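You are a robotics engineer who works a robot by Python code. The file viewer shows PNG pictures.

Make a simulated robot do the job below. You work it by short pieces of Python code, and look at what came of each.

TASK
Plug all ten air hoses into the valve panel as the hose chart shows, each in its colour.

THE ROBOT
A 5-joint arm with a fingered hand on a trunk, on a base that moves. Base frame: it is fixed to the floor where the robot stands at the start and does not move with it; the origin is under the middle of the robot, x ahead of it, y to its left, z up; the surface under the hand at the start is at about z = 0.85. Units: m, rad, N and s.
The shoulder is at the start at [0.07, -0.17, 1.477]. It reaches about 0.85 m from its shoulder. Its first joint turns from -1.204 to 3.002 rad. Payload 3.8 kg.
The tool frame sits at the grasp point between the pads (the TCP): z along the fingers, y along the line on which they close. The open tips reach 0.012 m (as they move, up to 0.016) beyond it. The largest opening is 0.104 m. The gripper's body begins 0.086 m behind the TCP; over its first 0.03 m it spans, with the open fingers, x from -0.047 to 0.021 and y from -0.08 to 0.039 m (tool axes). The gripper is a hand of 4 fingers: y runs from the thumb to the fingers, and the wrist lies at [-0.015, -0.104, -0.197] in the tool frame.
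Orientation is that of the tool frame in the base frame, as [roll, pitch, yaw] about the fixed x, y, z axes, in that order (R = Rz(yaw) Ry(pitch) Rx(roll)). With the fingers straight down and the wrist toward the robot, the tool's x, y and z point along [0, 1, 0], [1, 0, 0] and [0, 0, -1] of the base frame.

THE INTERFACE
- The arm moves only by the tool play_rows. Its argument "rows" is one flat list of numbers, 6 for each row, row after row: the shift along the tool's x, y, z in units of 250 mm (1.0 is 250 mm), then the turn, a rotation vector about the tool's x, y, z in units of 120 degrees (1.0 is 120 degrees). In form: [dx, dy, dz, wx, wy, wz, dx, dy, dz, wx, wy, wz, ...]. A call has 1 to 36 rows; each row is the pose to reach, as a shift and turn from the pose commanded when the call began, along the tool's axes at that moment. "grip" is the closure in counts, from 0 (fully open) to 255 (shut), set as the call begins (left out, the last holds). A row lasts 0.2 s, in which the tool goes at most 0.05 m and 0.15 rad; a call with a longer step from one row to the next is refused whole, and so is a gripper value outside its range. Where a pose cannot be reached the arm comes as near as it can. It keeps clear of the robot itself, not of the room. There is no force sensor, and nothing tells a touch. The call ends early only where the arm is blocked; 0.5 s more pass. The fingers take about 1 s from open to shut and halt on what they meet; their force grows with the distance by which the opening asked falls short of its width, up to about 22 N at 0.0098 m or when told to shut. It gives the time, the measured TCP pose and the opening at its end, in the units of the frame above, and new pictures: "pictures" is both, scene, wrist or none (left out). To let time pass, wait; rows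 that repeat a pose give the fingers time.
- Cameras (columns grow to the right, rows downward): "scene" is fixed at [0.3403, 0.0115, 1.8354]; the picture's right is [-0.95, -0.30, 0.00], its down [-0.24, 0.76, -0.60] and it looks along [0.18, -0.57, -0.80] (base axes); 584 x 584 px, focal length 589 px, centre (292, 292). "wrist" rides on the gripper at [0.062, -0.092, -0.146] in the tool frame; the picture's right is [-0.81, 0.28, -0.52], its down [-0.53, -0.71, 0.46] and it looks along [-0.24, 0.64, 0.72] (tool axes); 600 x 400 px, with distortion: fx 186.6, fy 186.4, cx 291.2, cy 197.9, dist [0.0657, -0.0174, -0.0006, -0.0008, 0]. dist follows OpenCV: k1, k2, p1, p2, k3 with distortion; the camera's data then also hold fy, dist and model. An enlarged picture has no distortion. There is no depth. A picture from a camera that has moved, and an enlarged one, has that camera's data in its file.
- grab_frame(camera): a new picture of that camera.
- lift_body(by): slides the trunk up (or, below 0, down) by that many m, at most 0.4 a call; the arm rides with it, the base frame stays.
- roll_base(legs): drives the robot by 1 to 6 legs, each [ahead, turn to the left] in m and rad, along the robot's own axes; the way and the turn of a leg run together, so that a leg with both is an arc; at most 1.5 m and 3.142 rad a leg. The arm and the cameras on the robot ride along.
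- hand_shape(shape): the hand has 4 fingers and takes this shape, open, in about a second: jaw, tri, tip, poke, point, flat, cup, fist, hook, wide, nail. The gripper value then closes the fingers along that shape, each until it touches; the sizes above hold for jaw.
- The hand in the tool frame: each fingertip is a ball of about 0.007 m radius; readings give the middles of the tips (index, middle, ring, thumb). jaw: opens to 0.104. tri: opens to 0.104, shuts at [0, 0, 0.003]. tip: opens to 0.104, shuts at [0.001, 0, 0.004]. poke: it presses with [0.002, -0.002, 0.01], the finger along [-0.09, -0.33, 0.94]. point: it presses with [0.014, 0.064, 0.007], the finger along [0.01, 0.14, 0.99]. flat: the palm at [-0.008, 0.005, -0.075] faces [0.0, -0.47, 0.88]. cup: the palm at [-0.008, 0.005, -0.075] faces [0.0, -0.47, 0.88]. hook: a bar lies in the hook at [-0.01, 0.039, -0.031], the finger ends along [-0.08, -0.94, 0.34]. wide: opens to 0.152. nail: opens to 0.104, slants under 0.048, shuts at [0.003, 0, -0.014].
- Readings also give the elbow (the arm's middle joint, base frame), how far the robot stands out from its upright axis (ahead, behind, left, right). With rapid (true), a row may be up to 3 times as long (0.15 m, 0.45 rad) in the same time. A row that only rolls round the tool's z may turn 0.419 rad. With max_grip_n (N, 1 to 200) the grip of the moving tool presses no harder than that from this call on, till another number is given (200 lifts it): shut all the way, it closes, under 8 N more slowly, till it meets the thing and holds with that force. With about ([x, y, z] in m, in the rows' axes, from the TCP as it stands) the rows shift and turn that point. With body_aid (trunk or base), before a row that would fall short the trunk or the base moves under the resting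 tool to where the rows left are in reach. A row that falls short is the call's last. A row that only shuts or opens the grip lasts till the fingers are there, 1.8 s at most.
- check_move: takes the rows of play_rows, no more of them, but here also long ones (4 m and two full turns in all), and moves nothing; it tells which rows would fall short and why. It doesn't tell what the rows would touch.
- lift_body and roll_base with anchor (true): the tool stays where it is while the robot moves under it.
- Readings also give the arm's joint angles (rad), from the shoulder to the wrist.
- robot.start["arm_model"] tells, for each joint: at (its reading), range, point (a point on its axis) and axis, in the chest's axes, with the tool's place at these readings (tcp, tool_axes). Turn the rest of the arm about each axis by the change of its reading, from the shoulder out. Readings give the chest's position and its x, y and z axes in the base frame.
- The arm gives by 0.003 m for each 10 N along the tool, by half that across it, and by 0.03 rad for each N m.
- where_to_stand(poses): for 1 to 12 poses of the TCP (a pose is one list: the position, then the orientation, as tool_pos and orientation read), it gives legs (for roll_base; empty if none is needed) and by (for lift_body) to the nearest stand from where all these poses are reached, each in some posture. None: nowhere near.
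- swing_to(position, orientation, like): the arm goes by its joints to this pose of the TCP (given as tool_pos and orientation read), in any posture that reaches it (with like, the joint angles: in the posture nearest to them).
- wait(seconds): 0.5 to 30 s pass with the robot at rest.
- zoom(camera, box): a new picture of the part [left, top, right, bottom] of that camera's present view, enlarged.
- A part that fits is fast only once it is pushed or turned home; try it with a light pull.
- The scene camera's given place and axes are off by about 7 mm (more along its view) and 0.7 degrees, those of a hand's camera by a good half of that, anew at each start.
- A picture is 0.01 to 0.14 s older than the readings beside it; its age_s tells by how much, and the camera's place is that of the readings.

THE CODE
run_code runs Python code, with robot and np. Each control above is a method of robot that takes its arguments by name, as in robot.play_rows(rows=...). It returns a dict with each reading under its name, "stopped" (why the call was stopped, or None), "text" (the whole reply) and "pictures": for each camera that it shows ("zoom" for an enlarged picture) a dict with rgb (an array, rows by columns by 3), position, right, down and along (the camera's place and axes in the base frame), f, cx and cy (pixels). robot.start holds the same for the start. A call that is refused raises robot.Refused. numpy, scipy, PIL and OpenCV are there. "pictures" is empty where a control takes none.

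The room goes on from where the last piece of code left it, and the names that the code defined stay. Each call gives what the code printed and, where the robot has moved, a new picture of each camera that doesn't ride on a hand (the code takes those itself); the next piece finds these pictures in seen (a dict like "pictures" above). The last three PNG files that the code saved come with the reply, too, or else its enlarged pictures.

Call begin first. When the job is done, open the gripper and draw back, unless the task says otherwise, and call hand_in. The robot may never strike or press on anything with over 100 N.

Request:
begin()

```text
The code runs in /workdir/runs/start0.
clock: 0.0
tool_pos: [0.5129, -0.522, 1.1534]
orientation: [-3.141, 0.001, 1.572]
width: 0.1034
shape: jaw
fingertips: [[0.006, 0.059, 0.0022], [-0.0105, 0.0591, 0.005], [-0.028, 0.0593, -0.0011], [-0.0008, -0.059, 0.0019]]
joint angles: [-0.925, 2.056, 0.0, 1.408, 0.0, 0.162, 2.056]
elbow: [0.2152, -0.4686, 1.5487]
trunk travel left (down, up): [-0.93, 0.01]
robot x, y, heading: [-0.0016, 0.0056, -0.001]
stands out: [0.588, 0.272, 0.309, 0.588]
chest position: [0.0005, 0.0008, 1.4776]
chest axes: [[1.0, 0.0, -0.0001], [0.0, 1.0, 0.0003], [0.0001, -0.0003, 1.0]]
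at 0 s; pictures: scene
```

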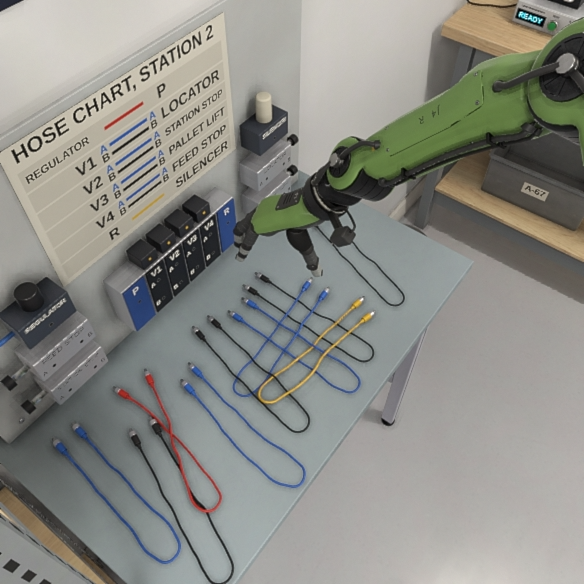

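```python
print(robot.start.keys())
print(robot.start['arm_model'])
print({k:v for k,v in robot.start['pictures']['scene'].items() if k!='rgb'})
from PIL import Image
def save(p,name):
    Image.fromarray(p['rgb']).save(name)
z=robot.zoom(camera='scene',box=[0,0,260,290]); save(z['pictures']['zoom'],'a.png')
z=robot.zoom(camera='scene',box=[90,170,260,340]); save(z['pictures']['zoom'],'b.png')
w=robot.grab_frame(camera='wrist'); save(w['pictures']['wrist'],'c.png')
print(w['text'])
print({k:v for k,v in w['pictures']['wrist'].items() if k!='rgb'})
print(z['text'])
print({k:v for k,v in z['pictures']['zoom'].items() if k!='rgb'}, z['pictures']['zoom']['rgb'].shape)
```

```text
dict_keys(['stopped', 'text', 'clock', 'tool_pos', 'orientation', 'width', 'shape', 'fingertips', 'joint angles', 'elbow', 'trunk travel left (down, up)', 'robot x, y, heading', 'stands out', 'chest position', 'chest axes', 'pictures', 'arm_model'])
{'at': [-0.92485, 2.056, 0.0, 1.40883, 0.0, 0.16214, 2.056], 'range': [[-1.15192, 2.96706], [-0.40143, 2.56563], [0.0, 0.0], [0.03491, 2.51327], [0.0, 0.0], [-2.00713, 2.00713], [-3.00197, 3.00197]], 'point': [[0.0699, -0.1, 0.0001], [0.0699, -0.1691, 0.0001], [0.1079, -0.2592, 0.0287], [0.2142, -0.4695, 0.0719], [0.2815, -0.5083, 0.0165], [0.4077, -0.5359, -0.1266], [0.4408, -0.5359, -0.1705]], 'axis': [[0.0, -1.0, 0.0003], [-0.602, 0.0002, 0.7985], [0.0, 0.0, 0.0], [0.7063, 0.4665, 0.5324], [0.0, 0.0, 0.0], [0.7063, 0.4665, 0.5324], [0.602, -0.0001, -0.7985]], 'slides': [False, False, False, False, False, False, False], 'tcp': [0.5121, -0.5209, -0.3239], 'tool_axes': [[-0.0001, 1.0, -0.0002], [1.0, 0.0001, 0.0002], [0.0002, -0.0002, -1.0]]}
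{'position': array([0.3403, 0.0115, 1.8354]), 'right': array([-0.9541, -0.2996,  0.    ]), 'down': array([-0.2401,  0.7648, -0.5979]), 'along': array([ 0.1791, -0.5704, -0.8016]), 'f': 588.6, 'cx': 292.0, 'cy': 292.0, 'age_s': 0.029}
taken
{'position': array([ 0.4203, -0.4592,  1.2991]), 'right': array([ 0.2755, -0.8104,  0.5171]), 'down': array([-0.7136, -0.5328, -0.4549]), 'along': array([ 0.6442, -0.2438, -0.725 ]), 'f': 186.6, 'cx': 291.2, 'cy': 197.9, 'fy': 186.4, 'dist': array([ 0.0657, -0.0174, -0.0006, -0.0008,  0.    ]), 'model': 'radial', 'age_s': 0.044}
3.44 times; it has an f, cx and cy of its own
{'position': array([0.3403, 0.0115, 1.8354]), 'right': array([-0.9541, -0.2996,  0.    ]), 'down': array([-0.2401,  0.7648, -0.5979]), 'along': array([ 0.1791, -0.5704, -0.8016]), 'f': 2022.0, 'cx': 693.9, 'cy': 419.1, 'age_s': 0.029} (584, 584, 3)
at 0 s; pictures: a.png, b.png, c.png
```

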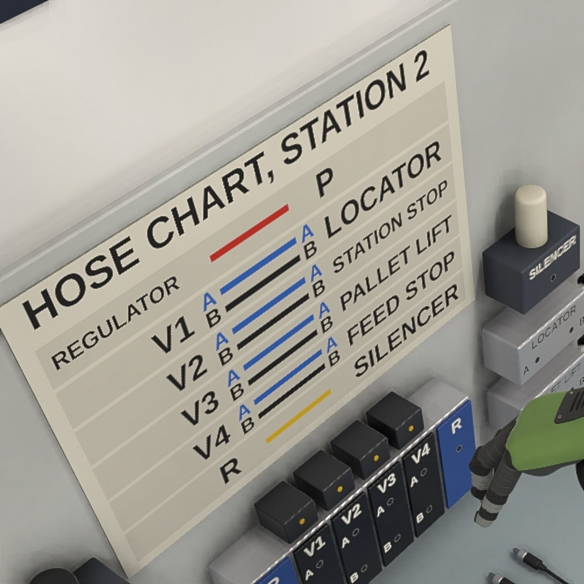

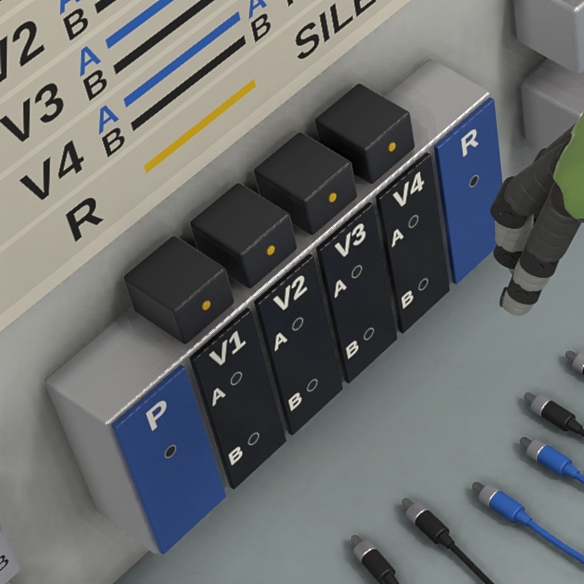

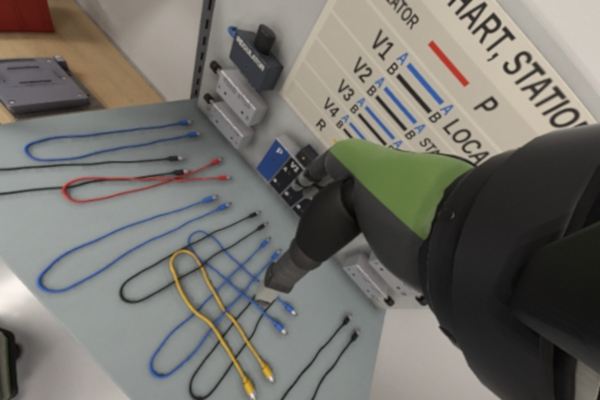

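```python
z=robot.zoom(camera='scene',box=[0,270,170,440]); save(z['pictures']['zoom'],'a.png')
z=robot.zoom(camera='scene',box=[210,80,340,210]); save(z['pictures']['zoom'],'b.png')
z=robot.zoom(camera='scene',box=[170,200,420,450]); save(z['pictures']['zoom'],'c.png')
```

```text
at 0 s; pictures: a.png, b.png, c.png
```

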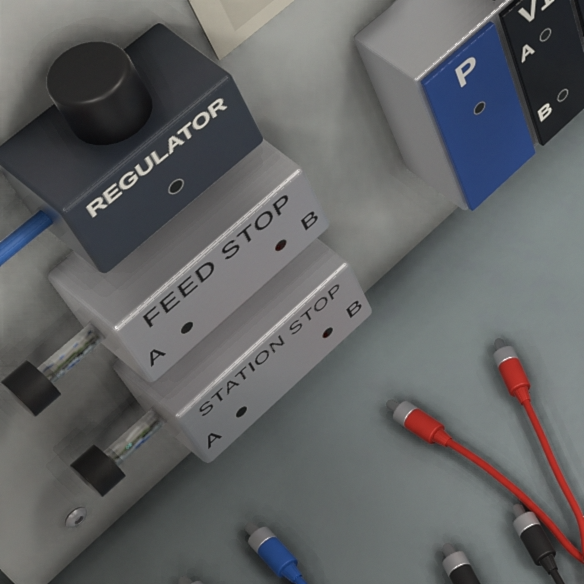

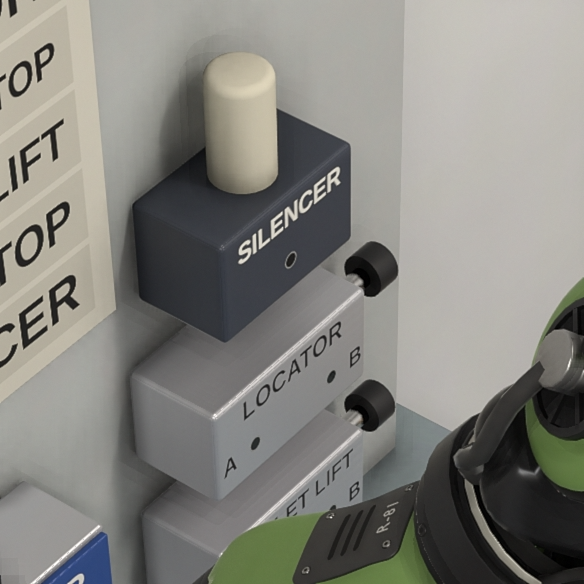

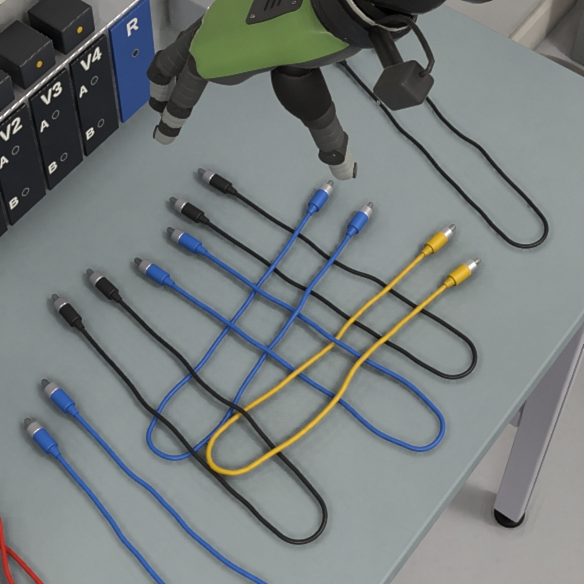

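```python
import cv2
from scipy.spatial.transform import Rotation as Rot
np.set_printoptions(precision=4,suppress=True,linewidth=160)
def ray(p,u,v):
    if 'dist' in p and p['dist'] is not None:
        K=np.array([[p['f'],0,p['cx']],[0,p.get('fy',p['f']),p['cy']],[0,0,1]])
        x,y=cv2.undistortPoints(np.array([[[u,v]]],float),K,np.array(p['dist'],float))[0,0]
    else:
        x=(u-p['cx'])/p['f']; y=(v-p['cy'])/p['f']
    d=np.array(p['along'])+x*np.array(p['right'])+y*np.array(p['down'])
    return np.array(p['position']),d/np.linalg.norm(d)
def onz(p,u,v,z=0.85):
    o,d=ray(p,u,v); return o+d*(z-o[2])/d[2]
def proj(p,X):
    X=np.atleast_2d(X)-p['position']
    c=np.stack([X@p['right'],X@p['down'],X@p['along']],1)
    if 'dist' in p and p['dist'] is not None:
        K=np.array([[p['f'],0,p['cx']],[0,p.get('fy',p['f']),p['cy']],[0,0,1]])
        return cv2.projectPoints(c,np.zeros(3),np.zeros(3),K,np.array(p['dist'],float))[0][:,0]
    return np.stack([p['cx']+p['f']*c[:,0]/c[:,2],p['cy']+p['f']*c[:,1]/c[:,2]],1)
def tri(obs):
    A=np.zeros((3,3));b=np.zeros(3)
    for p,u,v in obs:
        o,d=ray(p,u,v);M=np.eye(3)-np.outer(d,d);A+=M;b+=M@o
    X=np.linalg.solve(A,b)
    return X,[np.linalg.norm(np.cross(X-ray(*o)[0],ray(*o)[1])) for o in obs]
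S0=robot.start['pictures']['scene']; W0=w['pictures']['wrist']
for n,uv in dict(corner=(473,263),edge=(237,583),edge2=(350,425),left=(0,463),left2=(130,583),panelR=(298,182),panelL=(8,443),b1=(57,443),b2=(78,429),k1=(134,436),r1=(120,392),r2=(148,376),y1=(360,302),kk=(261,277),loop=(404,302)).items():
    print(n,onz(S0,*uv))
print('P',tri([(S0,139.5,301.5),(W0,271,163)]))
print('r2',tri([(S0,150,380),(W0,215,162)]))
print('r1',tri([(S0,123,394),(W0,223,178)]),tri([(S0,123,394),(W0,215,162)]))
z=robot.zoom(camera='scene',box=[0,330,254,584]); save(z['pictures']['zoom'],'a.png')
z=robot.zoom(camera='wrist',box=[180,20,380,220]); save(z['pictures']['zoom'],'b.png')
print(z['text'],z['pictures']['zoom']['rgb'].shape)
z=robot.zoom(camera='wrist',box=[220,220,420,400]); save(z['pictures']['zoom'],'c.png')
```

```text
corner [ 0.2095 -0.8821  0.85  ]
edge [ 0.4746 -0.1361  0.85  ]
edge2 [ 0.3727 -0.4378  0.85  ]
left [ 0.929  -0.1901  0.85  ]
left2 [ 0.6304 -0.0871  0.85  ]
panelR [ 0.6463 -1.0118  0.85  ]
panelL [ 0.9366 -0.2255  0.85  ]
b1 [ 0.8546 -0.2512  0.85  ]
b2 [ 0.8327 -0.2854  0.85  ]
k1 [ 0.7317 -0.3034  0.85  ]
r1 [ 0.7954 -0.3735  0.85  ]
r2 [ 0.7606 -0.4195  0.85  ]
y1 [ 0.419  -0.7072  0.85  ]
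kk [ 0.6354 -0.7079  0.85  ]
loop [ 0.3324 -0.7343  0.85  ]
P (array([ 0.7824, -0.4915,  0.9719]), [np.float64(0.008825753838193045), np.float64(0.008825753838193192)])
r2 (array([ 0.7191, -0.3789,  0.9248]), [np.float64(0.002868653658638707), np.float64(0.0028686536586386892)])
r1 (array([ 0.8153, -0.3976,  0.7659]), [np.float64(0.011087793718227447), np.float64(0.011087793718227799)]) (array([ 0.7787, -0.365 ,  0.8555]), [np.float64(0.007054653225955737), np.float64(0.00705465322595596)])
2.05 times; it has an f, cx and cy of its own (396, 600, 3)
at 0 s; pictures: a.png, b.png, c.png
```

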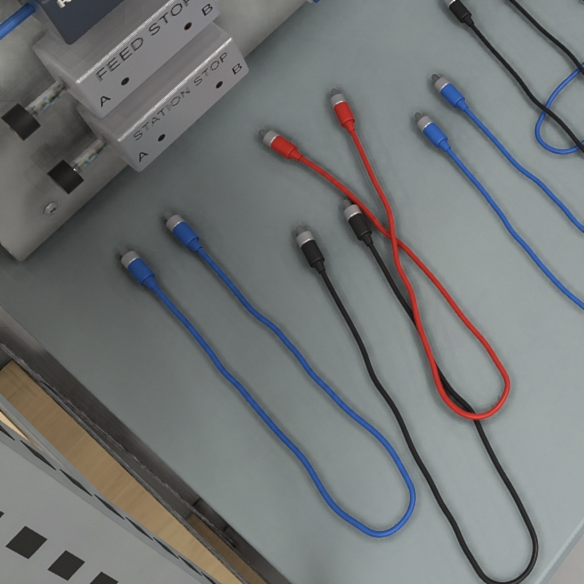

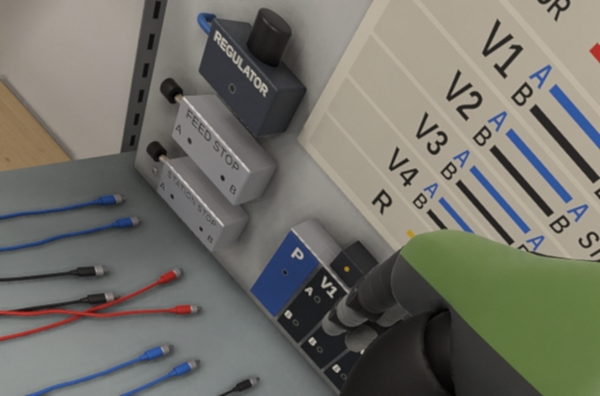

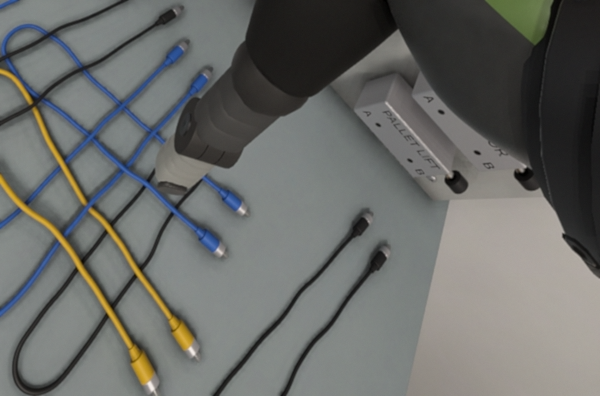

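```python
import time, os
print(os.cpu_count())
AM=robot.start['arm_model']
JI=[0,1,3,5,6]
Q0=np.array(AM['at'])[JI]; QR=np.array(AM['range'])[JI]
JP=np.array(AM['point'])[JI]; JA=np.array(AM['axis'])[JI]; JA/=np.linalg.norm(JA,axis=1)[:,None]
TCP0=np.array(AM['tcp']); R0=Rot.from_matrix(np.array(AM['tool_axes']).T).as_matrix()
print(R0, Rot.from_euler('xyz',robot.start['orientation']).as_matrix())
def rotm(a,t):
    K=np.array([[0,-a[2],a[1]],[a[2],0,-a[0]],[-a[1],a[0],0]])
    return np.eye(3)+np.sin(t)*K+(1-np.cos(t))*K@K
def fk_chest(q,full=False):
    R=np.eye(3);t=np.zeros(3);pts=[];axs=[]
    for i in range(5):
        pts.append(R@JP[i]+t);axs.append(R@JA[i])
        Ri=rotm(JA[i],q[i]-Q0[i]);ti=JP[i]-Ri@JP[i]
        t=R@ti+t;R=R@Ri
    if full: return R@TCP0+t,R@R0,np.array(pts),np.array(axs)
    return R@TCP0+t,R@R0
print(fk_chest(np.zeros(5),True))
for s in ['tri','nail','tip']:
    r=robot.hand_shape(shape=s); print(s,r['width'],r['fingertips'])
    for g in [150,200,220,255]:
        r=robot.play_rows(rows=[0]*6,grip=g); print(g,r['width'],r['fingertips'],r['clock'])
    z=robot.zoom(camera='wrist',box=[180,130,420,330]); save(z['pictures']['zoom'],s+'.png')
print(r['text'])
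```

```text
2
[[-0.0001  1.      0.0002]
 [ 1.      0.0001 -0.0002]
 [-0.0002  0.0002 -1.    ]] [[-0.0012  1.     -0.0006]
 [ 1.      0.0012 -0.001 ]
 [-0.001  -0.0006 -1.    ]]
(array([ 0.0344, -0.1543, -0.8434]), array([[-0.0001,  0.7986, -0.6019],
       [ 1.    , -0.0001, -0.0003],
       [-0.0003, -0.6019, -0.7986]]), array([[ 0.0699, -0.1   ,  0.0001],
       [ 0.0699, -0.1691,  0.0001],
       [ 0.0995, -0.1692, -0.3395],
       [ 0.0699, -0.1693, -0.623 ],
       [ 0.0699, -0.1693, -0.678 ]]), array([[ 0.    , -1.    ,  0.0003],
       [-1.    , -0.    , -0.0001],
       [ 0.    , -1.    ,  0.0003],
       [ 0.    , -1.    ,  0.0003],
       [-0.    , -0.0003, -1.    ]]))
tri 0.102 [[0.0088, 0.0574, 0.0032], [-0.0092, 0.0589, 0.0041], [-0.0244, -0.0067, -0.0504], [-0.0008, -0.059, 0.0019]]
150 0.0422 [[0.009, 0.0279, 0.0043], [-0.0091, 0.0275, 0.0041], [-0.0256, -0.0072, -0.0551], [0.0004, -0.0286, 0.0024]] 2.6
200 0.0224 [[0.0075, 0.0148, 0.0035], [-0.0086, 0.0162, 0.0034], [-0.025, -0.0071, -0.0581], [0.0007, -0.0151, 0.0019]] 3.9
220 0.0147 [[0.0078, 0.0133, 0.0041], [-0.0093, 0.0129, 0.0029], [-0.0245, -0.0066, -0.0553], [-0.0005, -0.0133, 0.0019]] 5.0
255 0.0 [[0.0089, 0.0018, 0.0033], [-0.0087, 0.0019, 0.0031], [-0.0256, -0.0071, -0.0564], [-0.0003, -0.0042, 0.0024]] 6.3
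nail 0.0951 [[0.0036, 0.0534, 0.0036], [-0.0098, -0.0051, -0.044], [-0.024, -0.0073, -0.0557], [0.0002, -0.0528, 0.0024]]
150 0.0436 [[0.0016, 0.027, -0.014], [-0.0093, -0.0041, -0.0475], [-0.024, -0.0073, -0.0557], [0.001, -0.0286, -0.015]] 9.2
200 0.0215 [[0.0023, 0.0176, -0.0139], [-0.0093, -0.0041, -0.0475], [-0.025, -0.0068, -0.0555], [0.0024, -0.0194, -0.0149]] 10.7
220 0.0136 [[0.0031, 0.0137, -0.0123], [-0.0093, -0.0041, -0.0475], [-0.0251, -0.0068, -0.056], [0.0028, -0.0153, -0.0145]] 11.8
255 0.0001 [[0.0048, 0.0036, -0.0143], [-0.009, -0.005, -0.0476], [-0.0251, -0.0068, -0.056], [0.0023, -0.0066, -0.0143]] 13.2
tip 0.0918 [[-0.0005, 0.0566, 0.003], [-0.0092, -0.0044, -0.0474], [-0.0251, -0.0068, -0.056], [0.0, -0.0546, 0.0032]]
150 0.0415 [[0.0009, 0.0269, 0.0039], [-0.0088, -0.0041, -0.0479], [-0.0251, -0.0074, -0.0546], [0.0006, -0.0287, 0.0032]] 15.7
200 0.0231 [[0.0008, 0.0119, 0.003], [-0.0086, -0.0039, -0.0491], [-0.0255, -0.0071, -0.0566], [0.0016, -0.0173, 0.0022]] 17.0
220 0.0119 [[-0.0003, 0.0131, 0.004], [-0.0095, -0.004, -0.0473], [-0.0249, -0.0072, -0.0554], [0.0007, -0.0152, 0.0033]] 18.3
255 0.0 [[0.002, 0.0031, 0.0038], [-0.0088, -0.0046, -0.0495], [-0.0251, -0.0061, -0.057], [-0.0012, -0.0077, 0.0022]] 19.4
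clock: 19.4
tool_pos: [0.5128, -0.522, 1.1533]
orientation: [-3.141, 0.001, 1.572]
width: 0.0
shape: tip
fingertips: [[0.002, 0.0031, 0.0038], [-0.0088, -0.0046, -0.0495], [-0.0251, -0.0061, -0.057], [-0.0012, -0.0077, 0.0022]]
joint angles: [-0.925, 2.056, 0.0, 1.408, 0.0, 0.162, 2.056]
elbow: [0.2152, -0.4686, 1.5487]
joints allow a turn about the tool's z of: [0.0, 0.0]
trunk travel left (down, up): [-0.93, 0.01]
robot x, y, heading: [-0.0016, 0.0056, -0.001]
stands out: [0.554, 0.272, 0.309, 0.588]
chest position: [0.0004, 0.0007, 1.4776]
chest axes: [[1.0, 0.0, 0.0], [0.0, 1.0, 0.0003], [0.0, -0.0003, 1.0]]
at 20 s; pictures: scene, tri.png, nail.png, tip.png
```

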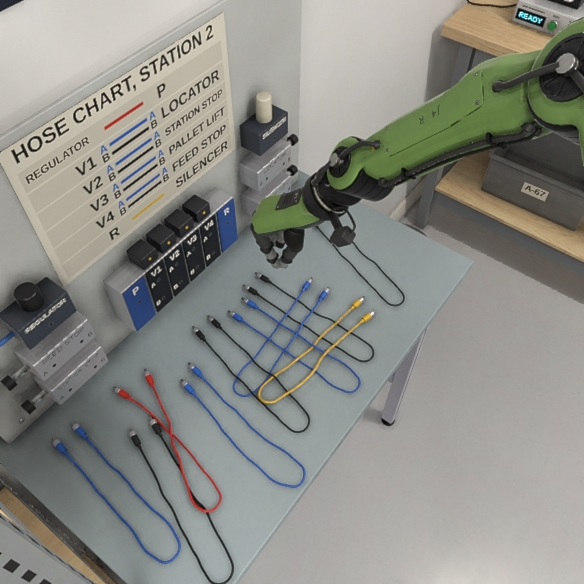

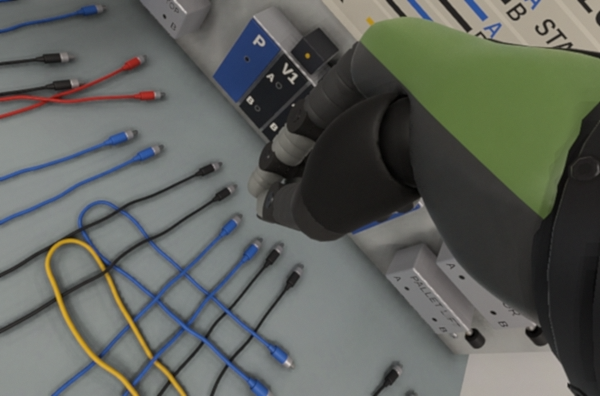

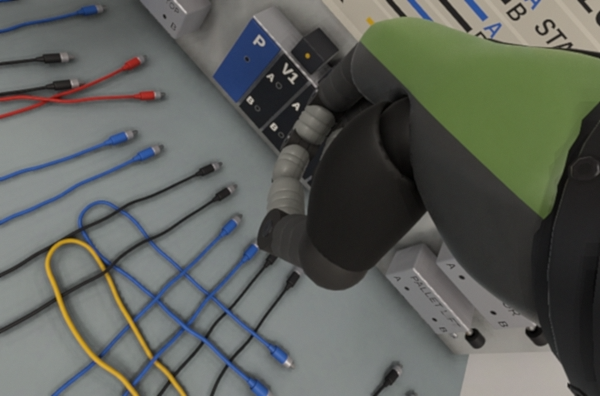

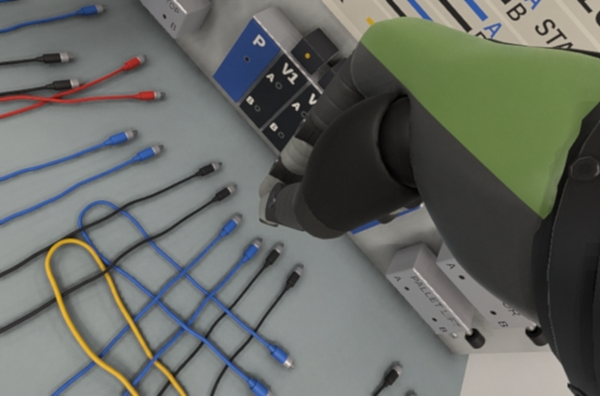

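```python
z=robot.zoom(camera='scene',box=[235,170,365,300]); save(z['pictures']['zoom'],'a.png')
def rv(R): return Rot.from_matrix(R).as_rotvec()
def ik6(p,R,base=(0,0,0),q0=None,h0=1.4,it=60):
    Rb=rotm(np.array([0,0,1.]),base[2]); q=np.array(Q0 if q0 is None else q0,float); h=h0
    for k in range(it):
        pc,Rc,pts,axs=fk_chest(q,True)
        pw=Rb@pc+np.array([base[0],base[1],h]); Rw=Rb@Rc
        e=np.r_[p-pw,0.2*rv(R@Rw.T)]
        if np.linalg.norm(e)<1e-5: break
        J=np.zeros((6,6))
        J[:3,:5]=Rb@np.cross(axs,pc-pts).T; J[3:,:5]=0.2*Rb@axs.T; J[2,5]=1
        d=np.linalg.solve(J.T@J+1e-5*np.eye(6),J.T@e)
        s=min(1,0.4/np.abs(d[:5]).max(),0.1/max(abs(d[5]),1e-9)); d*=s
        q=np.clip(q+d[:5],QR[:,0],QR[:,1]); h=np.clip(h+d[5],0.56,1.487)
    return q,h,np.linalg.norm(e)
TH=np.radians(-19.6)
N=np.array([np.cos(TH),np.sin(TH),0]); L=np.array([-N[1],N[0],0]); U=np.array([0,0,1.])
def toolR(t,rho=0,yaw=0):
    # tool x to the panel, z down; t tilts the fingers to the panel; rho rolls about the plug axis
    Rz=rotm(U,yaw); n=Rz@N; l=Rz@L
    R=np.stack([n,-l,-U],1)
    R=rotm(-l,t)@R
    return rotm(n,rho)@R
print(toolR(0.5))
Pp=np.array([0.7824,-0.4915,0.97])
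print('P in table frame',Pp@N,Pp@L)
rng=np.random.default_rng(0)
def allik(p,R,base,n=8):
    out=[]
    for k in range(n):
        q0=QR[:,0]+rng.random(5)*(QR[:,1]-QR[:,0]) if k else Q0
        q,h,e=ik6(p,R,base,q0,1.0+0.45*rng.random() if k else 1.35,40)
        if e<1e-4 and not any(np.abs(q-o[0]).max()<0.05 for o in out): out.append((q,h))
    return out
t0=time.time()
for base in [(0,0,0),(0.1,-0.04,TH),(0.15,0.05,TH-0.5),(0.2,0.2,TH-0.8),(0.1,-0.04,TH-0.8)]:
    print('base',base)
    for t in [0,20,40,60]:
        p=Pp-0.03*N-0.1*L
        print(t,[(np.round(q,2).tolist(),round(h,3)) for q,h in allik(p,toolR(np.radians(t)),base)])
print(time.time()-t0)
```

```text
[[ 0.8267 -0.3355  0.4516]
 [-0.2944 -0.9421 -0.1608]
 [ 0.4794 -0.     -0.8776]]
P in table frame 0.9019401975930312 -0.20056392987235677
base (0, 0, 0)
0 []
20 []
40 []
60 []
base (0.1, -0.04, np.float64(-0.3420845333908886))
0 []
20 []
40 []
60 []
base (0.15, 0.05, np.float64(-0.8420845333908886))
0 []
20 []
40 []
60 []
base (0.2, 0.2, np.float64(-1.1420845333908887))
0 []
20 []
40 []
60 []
base (0.1, -0.04, np.float64(-1.1420845333908887))
0 []
20 []
40 []
60 []
3.7811460494995117
at 20 s; pictures: a.png
```

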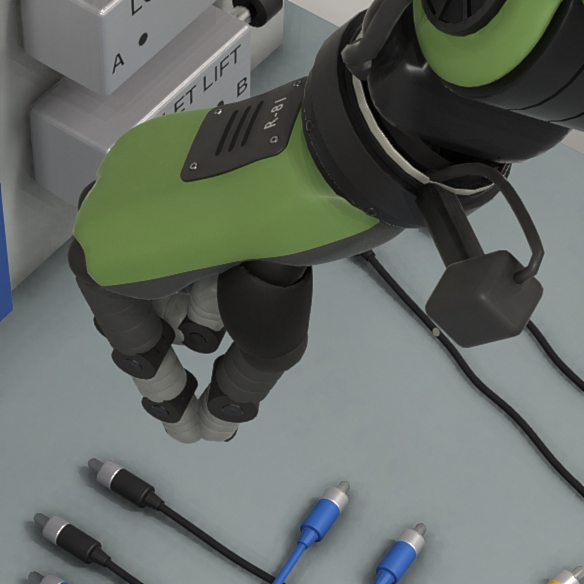

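```python
lib=r'''
import numpy as np, cv2, time
from scipy.spatial.transform import Rotation as Rot
SH=np.array([0.0699,-0.1692,0.0001])
UA=np.array([0.0296,-0.3396]); FA=np.array([-0.0296,-0.2835])
_p,_R,_pts,_axs=fk_chest(np.zeros(5),True)
W_T=_R.T@(_pts[3]-_p); A_T=_R.T@_axs[4]; RZ0=_R
def arm3(d,branch):
    # d: (...,3) wrist minus shoulder, chest axes
    r2=(d**2).sum(-1); la=np.linalg.norm(UA); lb=np.linalg.norm(FA)
    c=(r2-la*la-lb*lb)/(2*la*lb); ok=np.abs(c)<=1
    off=np.arctan2(UA[0],-UA[1])-np.arctan2(FA[0],-FA[1])
    q4=np.arccos(np.clip(c,-1,1))+off
    X=UA[0]+FA[0]*np.cos(q4)-FA[1]*np.sin(q4); Z=UA[1]+FA[0]*np.sin(q4)+FA[1]*np.cos(q4)
    s=d[...,1]/Z; ok&=np.abs(s)<=1
    q2=np.arcsin(np.clip(s,-1,1))
    if branch: q2=np.pi-q2
    Z2=Z*np.cos(q2)
    q1=np.arctan2(d[...,2],d[...,0])-np.arctan2(Z2,X); q1=(q1+1.5)%(2*np.pi)-1.5
    e=np.stack([-np.sin(q1)*np.sin(q2),-np.cos(q2),np.cos(q1)*np.sin(q2)],-1)
    ok&=(q1>QR[0,0])&(q1<QR[0,1])&(q2>QR[1,0])&(q2<QR[1,1])&(q4>QR[2,0])&(q4<QR[2,1])
    return q1,q2,q4,e,ok
def wristq(q1,q2,q4,Rc):
    Ra=rotm(np.array([0,-1.,0]),q1)@rotm(np.array([-1.,0,0]),q2)@rotm(np.array([0,-1.,0]),q4)
    M=Ra.T@Rc@RZ0.T
    a=M@np.array([0,0,-1.]); q6=np.arctan2(a[0],-a[2])
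    M2=rotm(np.array([0,-1.,0]),q6).T@M
    q7=-np.arctan2(M2[1,0]-M2[0,1],M2[0,0]+M2[1,1])
    return q6,q7
HS=np.arange(0.75,1.487,0.004)
def ikall(p,R,base):
    Rb=rotm(np.array([0,0,1.]),base[2]); Rc=Rb.T@R
    w=Rb.T@(p+R@W_T-np.array([base[0],base[1],0]))-SH; a=Rc@A_T
    out=[]
    for br in (0,1):
        d=w[None]-HS[:,None]*np.array([0,0,1.])
        q1,q2,q4,e,ok=arm3(d,br); f=e@a
        for i in np.where((f[:-1]*f[1:]<=0)&ok[:-1]&ok[1:])[0]:
            h=HS[i]+0.004*f[i]/(f[i]-f[i+1])
            a1,a2,a4,_,_=arm3(w-np.array([0,0,h]),br)
            q6,q7=wristq(a1,a2,a4,Rc)
            if abs(q6)<QR[3,1] and abs(q7)<QR[4,1]: out.append((np.array([a1,a2,a4,q6,q7],float),h))
    return out
'''
exec(lib)
print(W_T,A_T)
print(ikall(np.array([0.5129,-0.522,1.1534]),R0,(0,0,0)))
def toolR(t,rho=0,yaw=0,side=1):
    # side=1: tool x to the panel (thumb left); side=-1: tool x away from it (thumb right)
    Rz=rotm(U,yaw); n=Rz@N; l=Rz@L
    R=np.stack([side*n,-side*l,-U],1)
    R=rotm(-l,t)@R
    return rotm(n,rho)@R
def tf(n,l,z): return n*N+l*L+z*U
def baseT(n,l,h): 
    p=tf(n,l,0); return (p[0],p[1],TH+h)
# target: plug on the table at n=0.83,l=0 ; base n=0.15
for side in (-1,1):
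  for t in (0,20,35,50):
    print('side',side,'tilt',t)
    for hd in range(-90,91,15):
        s=''
        for lb in np.arange(-0.8,0.81,0.05):
            o=ikall(tf(0.83,0,0.86),toolR(np.radians(t),side=side),baseT(0.15,lb,np.radians(hd)))
            s+=' %3d'%(100*max(x[1] for x in o)) if o else '   .'
        if any(c.isdigit() for c in s): print('%4d'%hd,s)
```

```text
[-0.015  -0.1044 -0.1973] [-0.      0.6018  0.7986]
[(array([ 2.2089,  0.6395,  0.3475, -1.912 , -0.6397]), np.float64(0.9771108701702677)), (array([-0.9249,  2.0578,  1.4029,  0.168 ,  2.0576]), np.float64(1.4762629746979434))]
side -1 tilt 0
  30    .   .   .   .   .   .   .   .   .   .   .   .   .   .   .   .   .   .   .   . 101  98   .   .   .   .   .   .   .   .   .   .   .
  45    .   .   .   .   .   .   .   .   .   .   .   .   .   .  96 108 114 117 119 119 119 116 108   .   .   .   .   .   .   .   .   .   .
  60    .   .   .   .   .   .   .   .   .   .   . 104 112 117 121 124   .   .   . 126 124 118   .   .   .   .   .   .   .   .   .   .   .
  75    .   .   .   .   .   .   .   . 102 111 117 121 125   . 130 131 132 131 130 127   .   .   .   .   .   .   .   .   .   .   .   .   .
  90    .   .   .   .   .   .   . 111 118 123   . 129 132 134 134 134 133   .   .   .   .   .   .   .   .   .   .   .   .   .   .   .   .
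side -1 tilt 20
  30    .   .   .   .   .   .   .   .   .   .   .   .   .   .   .   .   . 101 108 112 115 115 115 112   .   .   .   .   .   .   .   .   .
  45    .   .   .   .   .   .   .   .   .   .   .   .   . 102 110 115 119 122   .   .   . 126   . 120   .   .   .   .   .   .   .   .   .
  60    .   .   .   .   .   .   .   .   . 100 107 112 117 121 125   . 131 133 134 134 133 131 126   .   .   .   .   .   .   .   .   .   .
  75    .   .   .   .   .   . 103 109 113 117 121 125 129 133 136 138 140 140 140 138   .   .   .   .   .   .   .   .   .   .   .   .   .
  90    .   .   .   .   . 110 115 120 124   . 132 136 139 142 144 144   .   .   . 132   .   .   .   .   .   .   .   .   .   .   .   .   .
side -1 tilt 35
  30    .   .   .   .   .   .   .   .   .   .   .   .   .   .   .   .  94 104 110 115 118 119   .   .   . 104   .   .   .   .   .   .   .
  45    .   .   .   .   .   .   .   .   .   .   .   .   . 104 110 115 120   . 127 130 131 131 129 126 120   .   .   .   .   .   .   .   .
  60    .   .   .   .   .   .   .   .   . 106 109 112 116 121   . 131 135 138 139 140 139 137   .   .   .   .   .   .   .   .   .   .   .
  75    .   .   .   .   .  80   . 114 115 117 120   . 131 138 143 146 147 147   .   .   . 132 121   .   .   .   .   .   .   .   .   .   .
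  90    .   .   .   .  84  77 118 120 123 128 137 146   .   .   .   .   . 143 139 131   .   .   .   .   .   .   .   .   .   .   .   .   .
side -1 tilt 50
  15    .   .   .   .   .   .   .   .   .   .   .   .   .   .   .   .   .   .   .   .   .  87  97  98  95   .   .   .   .   .   .   .   .
  30    .   .   .   .   .   .   .   .  77 119   .   .   .   .   .   .  93 103 110   .   . 122 122 121 119 114   .   .   .   .   .   .   .
  45    .   .   .   .   .   .   .   .   .   .   .   .   . 100 106 112 120 127 131 134 135 135 133 130 125   .   .   .   .   .   .   .   .
  60    .   .   .   .   .   .   . 124   .   . 107 108 112 120 136 143 146 146 146 145   .   .   .   . 114   .   .   .   .   .   .   .   .
  75    .   .   .   .   . 118 127 132 134 134 130   .   .   .   .   .   .   .   .   .   .   .   .   .   .   .   .   .   .   .   .   .   .
  90    .   .   . 113 125 130 131 130   .   .   .   .   .   .   .   .   .   .   .   .   .   .   .   .   .   .   .   .   .   .   .   .   .
side 1 tilt 0
  30    .   .   .   .   .   .   .   .   .   .   .   .   .   .   .   .   .   .   .   .   .   . 125 131 132 130 125 112   .   .   .   .   .
  45    .   .   .   .   .   .   .   .   .   .   .   .   .   .   .   .   .   . 131 138 142   .   .   .   .  88   . 100   .   .   .   .   .
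  60    .   .   .   .   .   .   .   .   .   .   .   .   .   .   . 137 142   .   .   .   .   .   .   .   .  85  91   .   .   .   .   .   .
  75    .   .   .   .   .   .   .   .   .   .   .   . 133   .   .   .   .   .   .   .   .   .   .  78  82   .   .   .   .   .   .   .   .
side 1 tilt 20
  15    .   .   .   .   .   .   .   .   .   .   .   .   .   .   .   .   .   .   .   .   .   .   .   .   . 119 125 125 120   .   .   .   .
  30    .   .   .   .   .   .   .   .   .   .   .   .   .   .   .   .   .   .   .   .   . 121 130 136 139 139  85  87  91   .   .   .   .
  45    .   .   .   .   .   .   .   .   .   .   .   .   .   .   .   .   .   . 126 135 140 144 146   .   .   .   .   .   .   .   .   .   .
  60    .   .   .   .   .   .   .   .   .   .   .   .   .   .   . 130 138 144 147   .   .   .   .   .   .  77  80  86   .   .   .   .   .
  75    .   .   .   .   .   .   .   .   .   .   .   . 132 140 145   .   .   .   .   .   .   .   .   .  75  78  84   .   .   .   .   .   .
  90    .   .   .   .   .   .   .   .   . 121 134   .   .   .   .   .   .   .   .   .   .   .   .   .  77   .   .   .   .   .   .   .   .
side 1 tilt 35
  15    .   .   .   .   .   .   .   .   .   .   .   .   .   .   .   .   .   .   .   .   .   .   .   . 114 122 127 129  85  89   .   .   .
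  30    .   .   .   .   .   .   .   .   .   .   .   .   .   .   .   .   .   .   .   .   . 117 125 130 134 136 137  78  81  86   .   .   .
  45    .   .   .   .   .   .   .   .   .   .   .   .   .   .   .   .   .   .   . 126 132 136 139 141 142 142   .   .  81  89   .   .   .
  60    .   .   .   .   .   .   .   .   .   .   .   .   .   .   .   . 128 134 138 142 144 145 146 146   .   .  75  80  86   .   .   .   .
  75    .   .   .   .   .   .   .   .   .   .   .   .   . 130 137 141   .   .   .   .   .   .   .   .   .   .  79  86   .   .   .   .   .
  90    .   .   .   .   .   .   .   .   .   . 130 138 143   .   .   .   .   .   .   .   .   .   .   .   .  78  86   .   .   .   .   .   .
side 1 tilt 50
   0    .   .   .   .   .   .   .   .   .   .   .   .   .   .   .   .   .   .   .   .   .   .   .   .   .   .   . 108 116  83  89   .   .
  15    .   .   .   .   .   .   .   .   .   .   .   .   .   .   .   .   .   .   .   .   .   .   .   . 109 115 120 123 126  78  83   .   .
  30    .   .   .   .   .   .   .   .   .   .   .   .   .   .   .   .   .   .   .   .   . 110 117 121 124 125 126 127   .  77  85   .   .
  45    .   .   .   .   .   .   .   .   .   .   .   .   .   .   .   .   .   .   . 117   .   .   . 130 130 129 128   .  75 116   .   .   .
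  60    .   .   .   .   .   .   .   .   .   .   .   .   .   .   .   .   .   .   . 131 133 134 134 134 132   .   .  75  81 104   .   .   .
  75    .   .   .   .   .   .   .   .   .   .   .   .   .   .   .   . 134 137 138 139 139 139 137 135   .   . 124 119   .   .   .   .   .
  90    .   .   .   .   .   .   .   .   .   .   .   .   . 138 141 143 144 145 145 144 143 141 138   . 126 122 113   .   .   .   .   .   .
at 20 s; pictures: none, as the robot has not moved
```

```python
lib2=r'''
ST={}
def upd(r):
    ST['r']=r
    ST['p']=np.array(r['tool_pos']); ST['R']=Rot.from_euler('xyz',r['orientation']).as_matrix()
    ST['q']=np.array(r['joint angles'])[JI]; ST['cp']=np.array(r['chest position'])
    ST['cR']=Rot.from_matrix(np.array(r['chest axes']).T).as_matrix()
    ST['base']=(ST['cp'][0],ST['cp'][1],np.arctan2(ST['cR'][1,0],ST['cR'][0,0]))
    ST['w']=r['width']
    if r.get('stopped'): print('STOPPED:',r['stopped'])
    return r
def fkw(q,dh=0):
    p,R=fk_chest(q); return ST['cp']+ST['cR']@p+np.array([0,0,dh]),ST['cR']@R
def torows(poses,p0,R0_):
    rows=[]
    for p,R in poses:
        rows+=list(R0_.T@(p-p0)/0.25)+list(rv(R0_.T@R)/np.radians(120))
    return [float(x) for x in rows]
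def jposes(qa,qb,ds=0.03,da=0.10):
    n=1
    while True:
        P=[fkw(qa+(qb-qa)*s) for s in np.linspace(0,1,n+1)]
        if all(np.linalg.norm(a[0]-b[0])<=ds and np.linalg.norm(rv(a[1].T@b[1]))<=da for a,b in zip(P,P[1:])): return P
        n=n+1 if n<6 else int(n*1.2)
def movej(q,ds=0.03,da=0.10,**kw):
    q=np.array(q,float)
    while True:
        P=jposes(ST['q'],q,ds,da)
        k=len(P)-1
        while np.linalg.norm(rv(P[0][1].T@P[k][1]))>2.0 or k>34: k-=1
        r=upd(robot.play_rows(rows=torows(P[1:k+1],*P[0]),**kw))
        if k==len(P)-1 or r.get('stopped'): return r
def T(p): return np.array([p@N,p@L,p[2]])
def status():
    print('tcp(T)',T(ST['p']),'q',ST['q'],'h %.3f'%ST['cp'][2],'base(T)',T(ST['cp'])[:2],'hd %.1f'%np.degrees(ST['base'][2]-TH),'w',ST['w'])
def grab(c): return robot.grab_frame(camera=c)['pictures'][c]
def zoom(c,box): return robot.zoom(camera=c,box=[float(b) for b in box])['pictures']['zoom']
'''
exec(lib2)
upd(r); status()
q=ST['q'].copy(); q[3]+=0.9; q[4]-=0.3
print(fkw(q))
r=movej(q); print(r['text']); print(fkw(ST['q'])[0],fkw(q)[0])
save(grab('wrist'),'a.png')
q[4]-=1.5
print(fkw(q))
r=movej(q); status(); print(ST['p'],fkw(ST['q'])[0],fkw(q)[0])
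save(grab('wrist'),'b.png')
```

```text
tcp(T) [ 0.6582 -0.3197  1.1533] q [-0.925  2.056  1.408  0.162  2.056] h 1.478 base(T) [0.0001 0.0008] hd 19.6 w 0.0
(array([ 0.3888, -0.386 ,  1.1855]), array([[-0.5609,  0.7078, -0.4294],
       [ 0.6269,  0.7019,  0.3382],
       [ 0.5408, -0.0796, -0.8374]]))
clock: 22.4
tool_pos: [0.3897, -0.3878, 1.1858]
orientation: [-3.053, -0.567, 2.306]
width: 0.0
shape: tip
fingertips: [[0.0037, -0.006, 0.0002], [-0.0087, -0.0034, -0.0508], [-0.024, -0.007, -0.0579], [-0.0067, 0.0033, 0.0002]]
joint angles: [-0.922, 2.056, 0.0, 1.408, 0.0, 1.061, 1.752]
elbow: [0.2152, -0.4686, 1.5487]
joints allow a turn about the tool's z of: [0.0, 0.0]
trunk travel left (down, up): [-0.93, 0.01]
robot x, y, heading: [-0.0016, 0.0056, -0.001]
stands out: [0.475, 0.272, 0.309, 0.599]
chest position: [0.0003, 0.0007, 1.4776]
chest axes: [[1.0, 0.0, 0.0001], [0.0, 1.0, 0.0003], [-0.0001, -0.0003, 1.0]]
[ 0.3898 -0.3862  1.1863] [ 0.3888 -0.386   1.1855]
(array([ 0.4312, -0.4105,  1.1668]), array([[-0.8613, -0.3503,  0.368 ],
       [-0.3118,  0.9363,  0.1615],
       [-0.4012,  0.0243, -0.9157]]))
tcp(T) [ 0.5425 -0.2438  1.1651] q [-0.927  2.056  1.408  1.065  0.257] h 1.477 base(T) [0.0002 0.0009] hd 19.6 w 0.0
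[ 0.4293 -0.4117  1.1651] [ 0.4302 -0.41    1.166 ] [ 0.4313 -0.4104  1.1665]
at 27 s; pictures: scene, a.png, b.png
```

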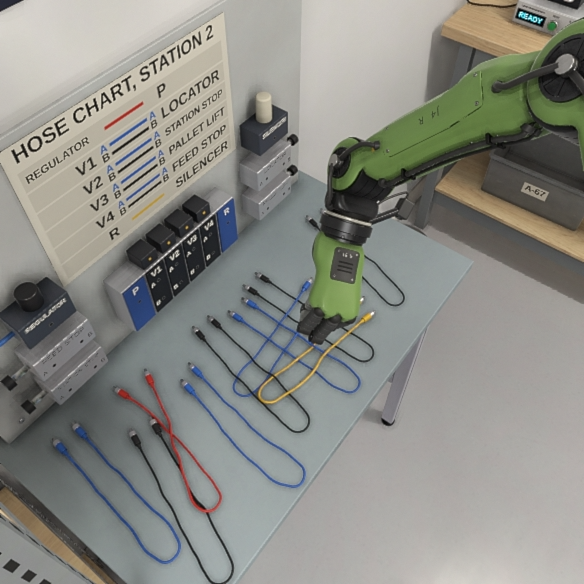

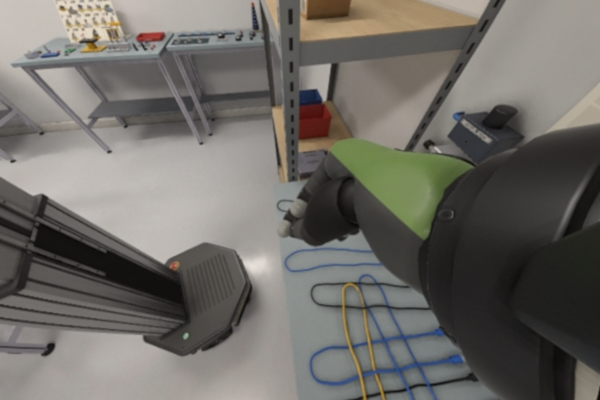

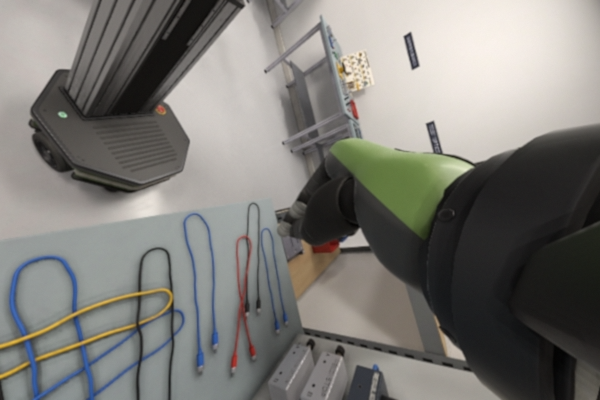

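```python
lib3=r'''
CAM_T=np.array([0.062,-0.092,-0.146])
BOX={'table':([0.485,-0.77,0.0],[1.05,0.135,0.85]),'panel':([0.95,-0.75,0.8],[1.1,0.12,1.4]),'blocks':([0.895,-0.66,0.85],[1.0,0.09,1.16]),'rack':([0.47,0.14,0],[1.1,1.2,2.0])}
HANDS=[([0,0.015,0.0],0.011),([0,-0.015,0.0],0.011),([0,0.035,-0.03],0.016),([0,-0.03,-0.03],0.02),([-0.02,0.02,-0.06],0.028),([0,0.02,-0.07],0.025),([0,-0.035,-0.07],0.025),([-0.012,-0.02,-0.1],0.04),([-0.012,-0.05,-0.125],0.042),([0.065,-0.1,-0.155],0.028),([-0.015,-0.075,-0.16],0.047),([-0.015,-0.104,-0.197],0.055)]
HP=np.array([h[0] for h in HANDS]); HR=np.array([h[1] for h in HANDS])
TM=np.stack([N,L,U])
def spheres(q,base,h):
    Rb=rotm(U,base[2]); o=np.array([base[0],base[1],h])
    p,R,pts,axs=fk_chest(q,True)
    P=[p+HP@R.T]; r=[HR]
    s=np.linspace(0,1,6)[:,None]
    P.append(pts[3]+(pts[2]-pts[3])*s); r.append(np.linspace(0.05,0.075,6))
    P.append(pts[2]+(pts[1]-pts[2])*s); r.append(np.full(6,0.07))
    return (np.vstack(P)@Rb.T+o),np.concatenate(r)
def clear(q,base=None,h=None,skip=0):
    if base is None: base=ST['base']
    if h is None: h=ST['cp'][2]
    P,r=spheres(q,base,h); P=P[skip:]@TM.T; r=r[skip:]
    out={}
    for k,(lo,hi) in BOX.items():
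        d=np.maximum(np.maximum(np.array(lo)-P,P-np.array(hi)),0)
        out[k]=float((np.linalg.norm(d,axis=1)-r).min())
    return out
def pathclear(qa,qb,base=None,h=None,n=15):
    return min(min(clear(qa+(qb-qa)*s,base,h).values()) for s in np.linspace(0,1,n))
'''
exec(lib3)
Wc=grab('wrist')
CAM_T=ST['R'].T@(Wc['position']-ST['p']); CAM_R=ST['R'].T@np.stack([Wc['right'],Wc['down'],Wc['along']],1)
print(CAM_T,CAM_R)
def camof(p,R): 
    M=R@CAM_R
    return dict(position=p+R@CAM_T,right=M[:,0],down=M[:,1],along=M[:,2],f=186.6,cx=291.2,cy=197.9)
def freepix(uv):
    u,v=uv[:,0],uv[:,1]
    inside=(u>15)&(u<585)&(v>15)&(v<385)
    hand=(u>262)&(v>115)&(v<260+np.maximum(u-380,0)*1.6)
    return inside&~hand
tg=np.array([tf(0.9,l,z) for l in (0.02,-0.04,-0.2,-0.25,-0.3,-0.35,-0.4,-0.55,-0.6) for z in (0.93,1.0)])
cands=[]
rng=np.random.default_rng(1)
t0=time.time()
while time.time()-t0<25:
    q=QR[:,0]+0.1+rng.random(5)*(QR[:,1]-QR[:,0]-0.2)
    q[0]=rng.uniform(-1.1,1.2)
    p,R=fkw(q); c=camof(p,R); ct=T(c['position'])
    if not(0.45<ct[0]<0.75 and -0.65<ct[1]<0.05 and ct[2]<1.35): continue
    d=(tg-c['position'])@c['along']
    ok=freepix(proj(c,tg))&(d>0.05)
    if ok.sum()<12: continue
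    if min(clear(q).values())<0.07: continue
    cands.append((q,ct,ok.sum()))
print(len(cands))
for c in cands[:60]: print(c[0].round(2),c[1].round(2),c[2])
```

```text
[ 0.0624 -0.0922 -0.1458] [[-0.8115 -0.5316 -0.2425]
 [ 0.2751 -0.7138  0.644 ]
 [-0.5154  0.456   0.7256]]
2552
[-0.11  1.45  1.    0.86  0.89] [ 0.53 -0.47  1.33] 14
[ 0.19  0.97  2.04 -1.69 -0.66] [ 0.47 -0.25  1.32] 13
[ 0.14  0.37  1.26  0.08 -0.12] [ 0.53 -0.11  1.04] 13
[ 0.14  0.6   1.77 -0.69  1.12] [ 0.55 -0.1   1.27] 14
[ 0.05  0.87  1.35 -0.24  0.57] [ 0.56 -0.27  1.16] 18
[-0.25  1.04  1.93 -0.54  0.25] [ 0.46 -0.23  1.19] 18
[-0.76  1.58  0.86  1.38 -0.54] [ 0.48 -0.6   1.23] 14
[-0.21  0.97  1.41 -0.69  2.8 ] [ 0.56 -0.39  1.22] 13
[ 0.22  0.22  1.66 -1.26  2.76] [ 0.59 -0.12  1.22] 14
[ 0.35  0.27  1.96 -1.81 -1.61] [ 0.46 -0.13  1.28] 12
[-0.86  1.55  1.01  0.97 -1.78] [ 0.53 -0.59  1.25] 18
[ 0.23  0.65  0.76  0.74 -0.73] [ 0.58 -0.35  1.01] 14
[-0.4   1.72  1.87 -0.07  1.18] [ 0.49 -0.24  1.33] 12
[-0.21  1.    1.49 -0.16  0.43] [ 0.5  -0.31  1.13] 17
[-0.49  1.64  1.75 -0.95  1.22] [ 0.54 -0.31  1.27] 14
[ 0.45  0.26  1.83 -1.84  2.07] [ 0.62 -0.07  1.35] 16
[-0.29  1.41  2.28 -1.76  1.57] [ 0.49 -0.19  1.33] 12
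[-0.5   2.06  2.34 -1.45  1.36] [ 0.46 -0.16  1.35] 16
[ 0.24  0.88  1.78 -1.02  0.25] [ 0.57 -0.2   1.29] 15
[ 0.04  0.4   1.57 -0.79 -2.42] [ 0.52 -0.24  1.12] 15
[-0.73  2.16  1.99 -0.11 -0.34] [ 0.53 -0.28  1.31] 13
[-0.24  1.42  1.31 -0.21  0.42] [ 0.55 -0.45  1.25] 12
[-0.32  1.41  2.12 -1.52  1.05] [ 0.49 -0.23  1.28] 14
[ 0.11  0.9   2.21 -1.16 -0.29] [ 0.48 -0.18  1.3 ] 18
[ 0.12  0.59  1.49 -0.57 -1.01] [ 0.54 -0.25  1.1 ] 15
[ 0.22  0.53  0.57  1.09 -0.38] [ 0.53 -0.27  0.95] 14
[-0.48  1.75  1.15  0.54  0.74] [ 0.54 -0.46  1.34] 18
[-0.14  0.94  1.78 -0.38  0.02] [ 0.5  -0.24  1.17] 14
[-0.92  1.88  1.99 -0.89 -1.82] [ 0.51 -0.32  1.31] 15
[ 0.15  0.68  2.13 -0.93 -1.64] [ 0.51 -0.22  1.31] 14
[ 0.32  0.75  1.47 -1.61  1.76] [ 0.67 -0.27  1.28] 13
[-0.34  1.45  1.07  0.73  1.61] [ 0.5  -0.44  1.32] 18
[-1.1   2.27  1.46  0.35  0.13] [ 0.56 -0.36  1.25] 15
[-0.77  2.18  1.55 -0.18  0.1 ] [ 0.6  -0.36  1.35] 14
[ 0.01  0.84  1.12  0.58 -0.78] [ 0.56 -0.39  1.08] 14
[ 0.06  0.92  0.84  0.77 -1.45] [ 0.57 -0.51  1.12] 17
[ 0.42  0.74  1.02 -0.45 -1.38] [ 0.61 -0.39  1.17] 13
[ 0.32  0.36  1.74 -0.68  0.48] [ 0.56 -0.03  1.27] 13
[-0.23  0.92  1.9  -0.82  0.31] [ 0.46 -0.21  1.16] 13
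[-0.54  1.86  1.89 -0.56  1.19] [ 0.51 -0.25  1.3 ] 18
[-0.18  1.35  2.04 -0.92 -0.9 ] [ 0.49 -0.33  1.32] 18
[-0.02  1.35  0.97  0.35 -1.36] [ 0.58 -0.61  1.34] 14
[ 0.17  0.5   1.63 -0.79 -1.71] [ 0.54 -0.24  1.16] 13
[ 0.25  0.66  1.65 -0.93 -0.76] [ 0.55 -0.23  1.2 ] 17
[ 0.49  0.28  1.39 -1.46 -2.37] [ 0.6  -0.17  1.22] 15
[-0.51  1.5   0.98  1.04  0.82] [ 0.45 -0.5   1.25] 13
[-0.92  1.68  1.76  0.05  2.73] [ 0.47 -0.27  1.25] 16
[-0.29  1.16  0.9   0.32  0.64] [ 0.46 -0.5   1.13] 12
[ 0.03  1.02  2.24 -1.11 -0.67] [ 0.47 -0.23  1.31] 18
[-0.05  0.59  1.01  0.93 -0.45] [ 0.48 -0.28  0.97] 12
[-0.    0.5   1.75 -1.43 -2.84] [ 0.51 -0.26  1.2 ] 14
[-0.71  2.25  2.1  -1.19  0.98] [ 0.5  -0.22  1.31] 15
[-0.26  1.15  1.86 -0.93  2.24] [ 0.54 -0.25  1.3 ] 12
[ 0.24  0.81  1.02  0.17 -0.65] [ 0.61 -0.38  1.12] 13
[-0.87  1.48  1.02  1.28 -1.4 ] [ 0.48 -0.58  1.19] 14
[-0.74  1.45  1.99 -0.19 -2.06] [ 0.49 -0.32  1.25] 14
[-0.16  0.22  2.18 -1.62  2.6 ] [ 0.46 -0.12  1.23] 14
[-0.93  1.69  0.95  0.1   2.03] [ 0.52 -0.5   1.26] 12
[-0.9   1.96  1.1  -0.03  2.38] [ 0.62 -0.39  1.34] 13
[-1.03  1.85  1.16  0.71  2.89] [ 0.55 -0.4   1.3 ] 18
at 29 s; pictures: none, as the robot has not moved
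```

```python
def zoomat(c,X,zf=6,full=None):
    # zoom of camera c round world point X
    if full is None: full=grab(c)
    u,v=proj(full,X)[0]; H,W_=full['rgb'].shape[:2]
    hw,hh=W_/zf/2,H/zf/2
    u=np.clip(u,hw,W_-hw); v=np.clip(v,hh,H-hh)
    return zoom(c,[u-hw,v-hh,u+hw,v+hh])
def snap(): return {k:(v.copy() if hasattr(v,'copy') and k!='r' else v) for k,v in ST.items() if k!='r'}
def mosaic(ims,cols=2,name='a.png',scale=1.0):
    ims=[(i['rgb'] if isinstance(i,dict) else i) for i in ims]
    if scale!=1: ims=[cv2.resize(i,None,fx=scale,fy=scale,interpolation=cv2.INTER_AREA) for i in ims]
    h=max(i.shape[0] for i in ims); w=max(i.shape[1] for i in ims); rws=(len(ims)+cols-1)//cols
    M=np.zeros((h*rws,w*cols,3),np.uint8)
    for k,i in enumerate(ims): M[(k//cols)*h:(k//cols)*h+i.shape[0],(k%cols)*w:(k%cols)*w+i.shape[1]]=i
    Image.fromarray(M).save(name)
GC={'L':tf(0.9,-0.01,1.0),'C':tf(0.9,-0.3,0.97),'R':tf(0.9,-0.58,1.0)}
VIEWS=[]
def takeview():
    f=grab('wrist'); v=dict(st=snap(),full=f,z={})
    for k,X in GC.items():
        uv=proj(f,X); d=(X-f['position'])@f['along']
        if d>0.05 and freepix(uv)[0]:
            zf=float(np.clip(400/(186.6*0.24/d),1.5,6))
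            v['z'][k]=zoomat('wrist',X,zf,f)
    VIEWS.append(v); return v
robot.play_rows(rows=[0]*6,grip=190)
qs=[[-0.54,1.86,1.89,-0.56,1.19],[-0.25,1.04,1.93,-0.54,0.25],[0.05,0.87,1.35,-0.24,0.57],[0.25,0.66,1.65,-0.93,-0.76]]
ims=[]
for q in qs:
    q=np.array(q); c=pathclear(ST['q'],q); print('clear',c)
    if c<0.04: continue
    movej(q); status(); v=takeview(); ims+=list(v['z'].values())
mosaic(ims[:6],2,'a.png'); mosaic(ims[6:],2,'b.png')
```

```text
clear 0.21128568763306488
tcp(T) [ 0.6822 -0.2867  1.2568] q [-0.541  1.857  1.89  -0.565  1.189] h 1.477 base(T) [-0.0001  0.0006] hd 19.6 w 0.0274
clear 0.21474395151340508
tcp(T) [ 0.6431 -0.2456  1.1613] q [-0.248  1.028  1.936 -0.548  0.236] h 1.477 base(T) [0.0002 0.0007] hd 19.6 w 0.0274
clear 0.1383127001685795
tcp(T) [ 0.7345 -0.3419  1.1262] q [ 0.058  0.869  1.349 -0.244  0.565] h 1.477 base(T) [0.0001 0.0009] hd 19.6 w 0.0274
clear 0.13127037970909045
tcp(T) [ 0.7285 -0.2812  1.1823] q [ 0.255  0.658  1.648 -0.937 -0.766] h 1.477 base(T) [0.0001 0.0011] hd 19.6 w 0.0274
at 43 s; pictures: scene, a.png, b.png
```

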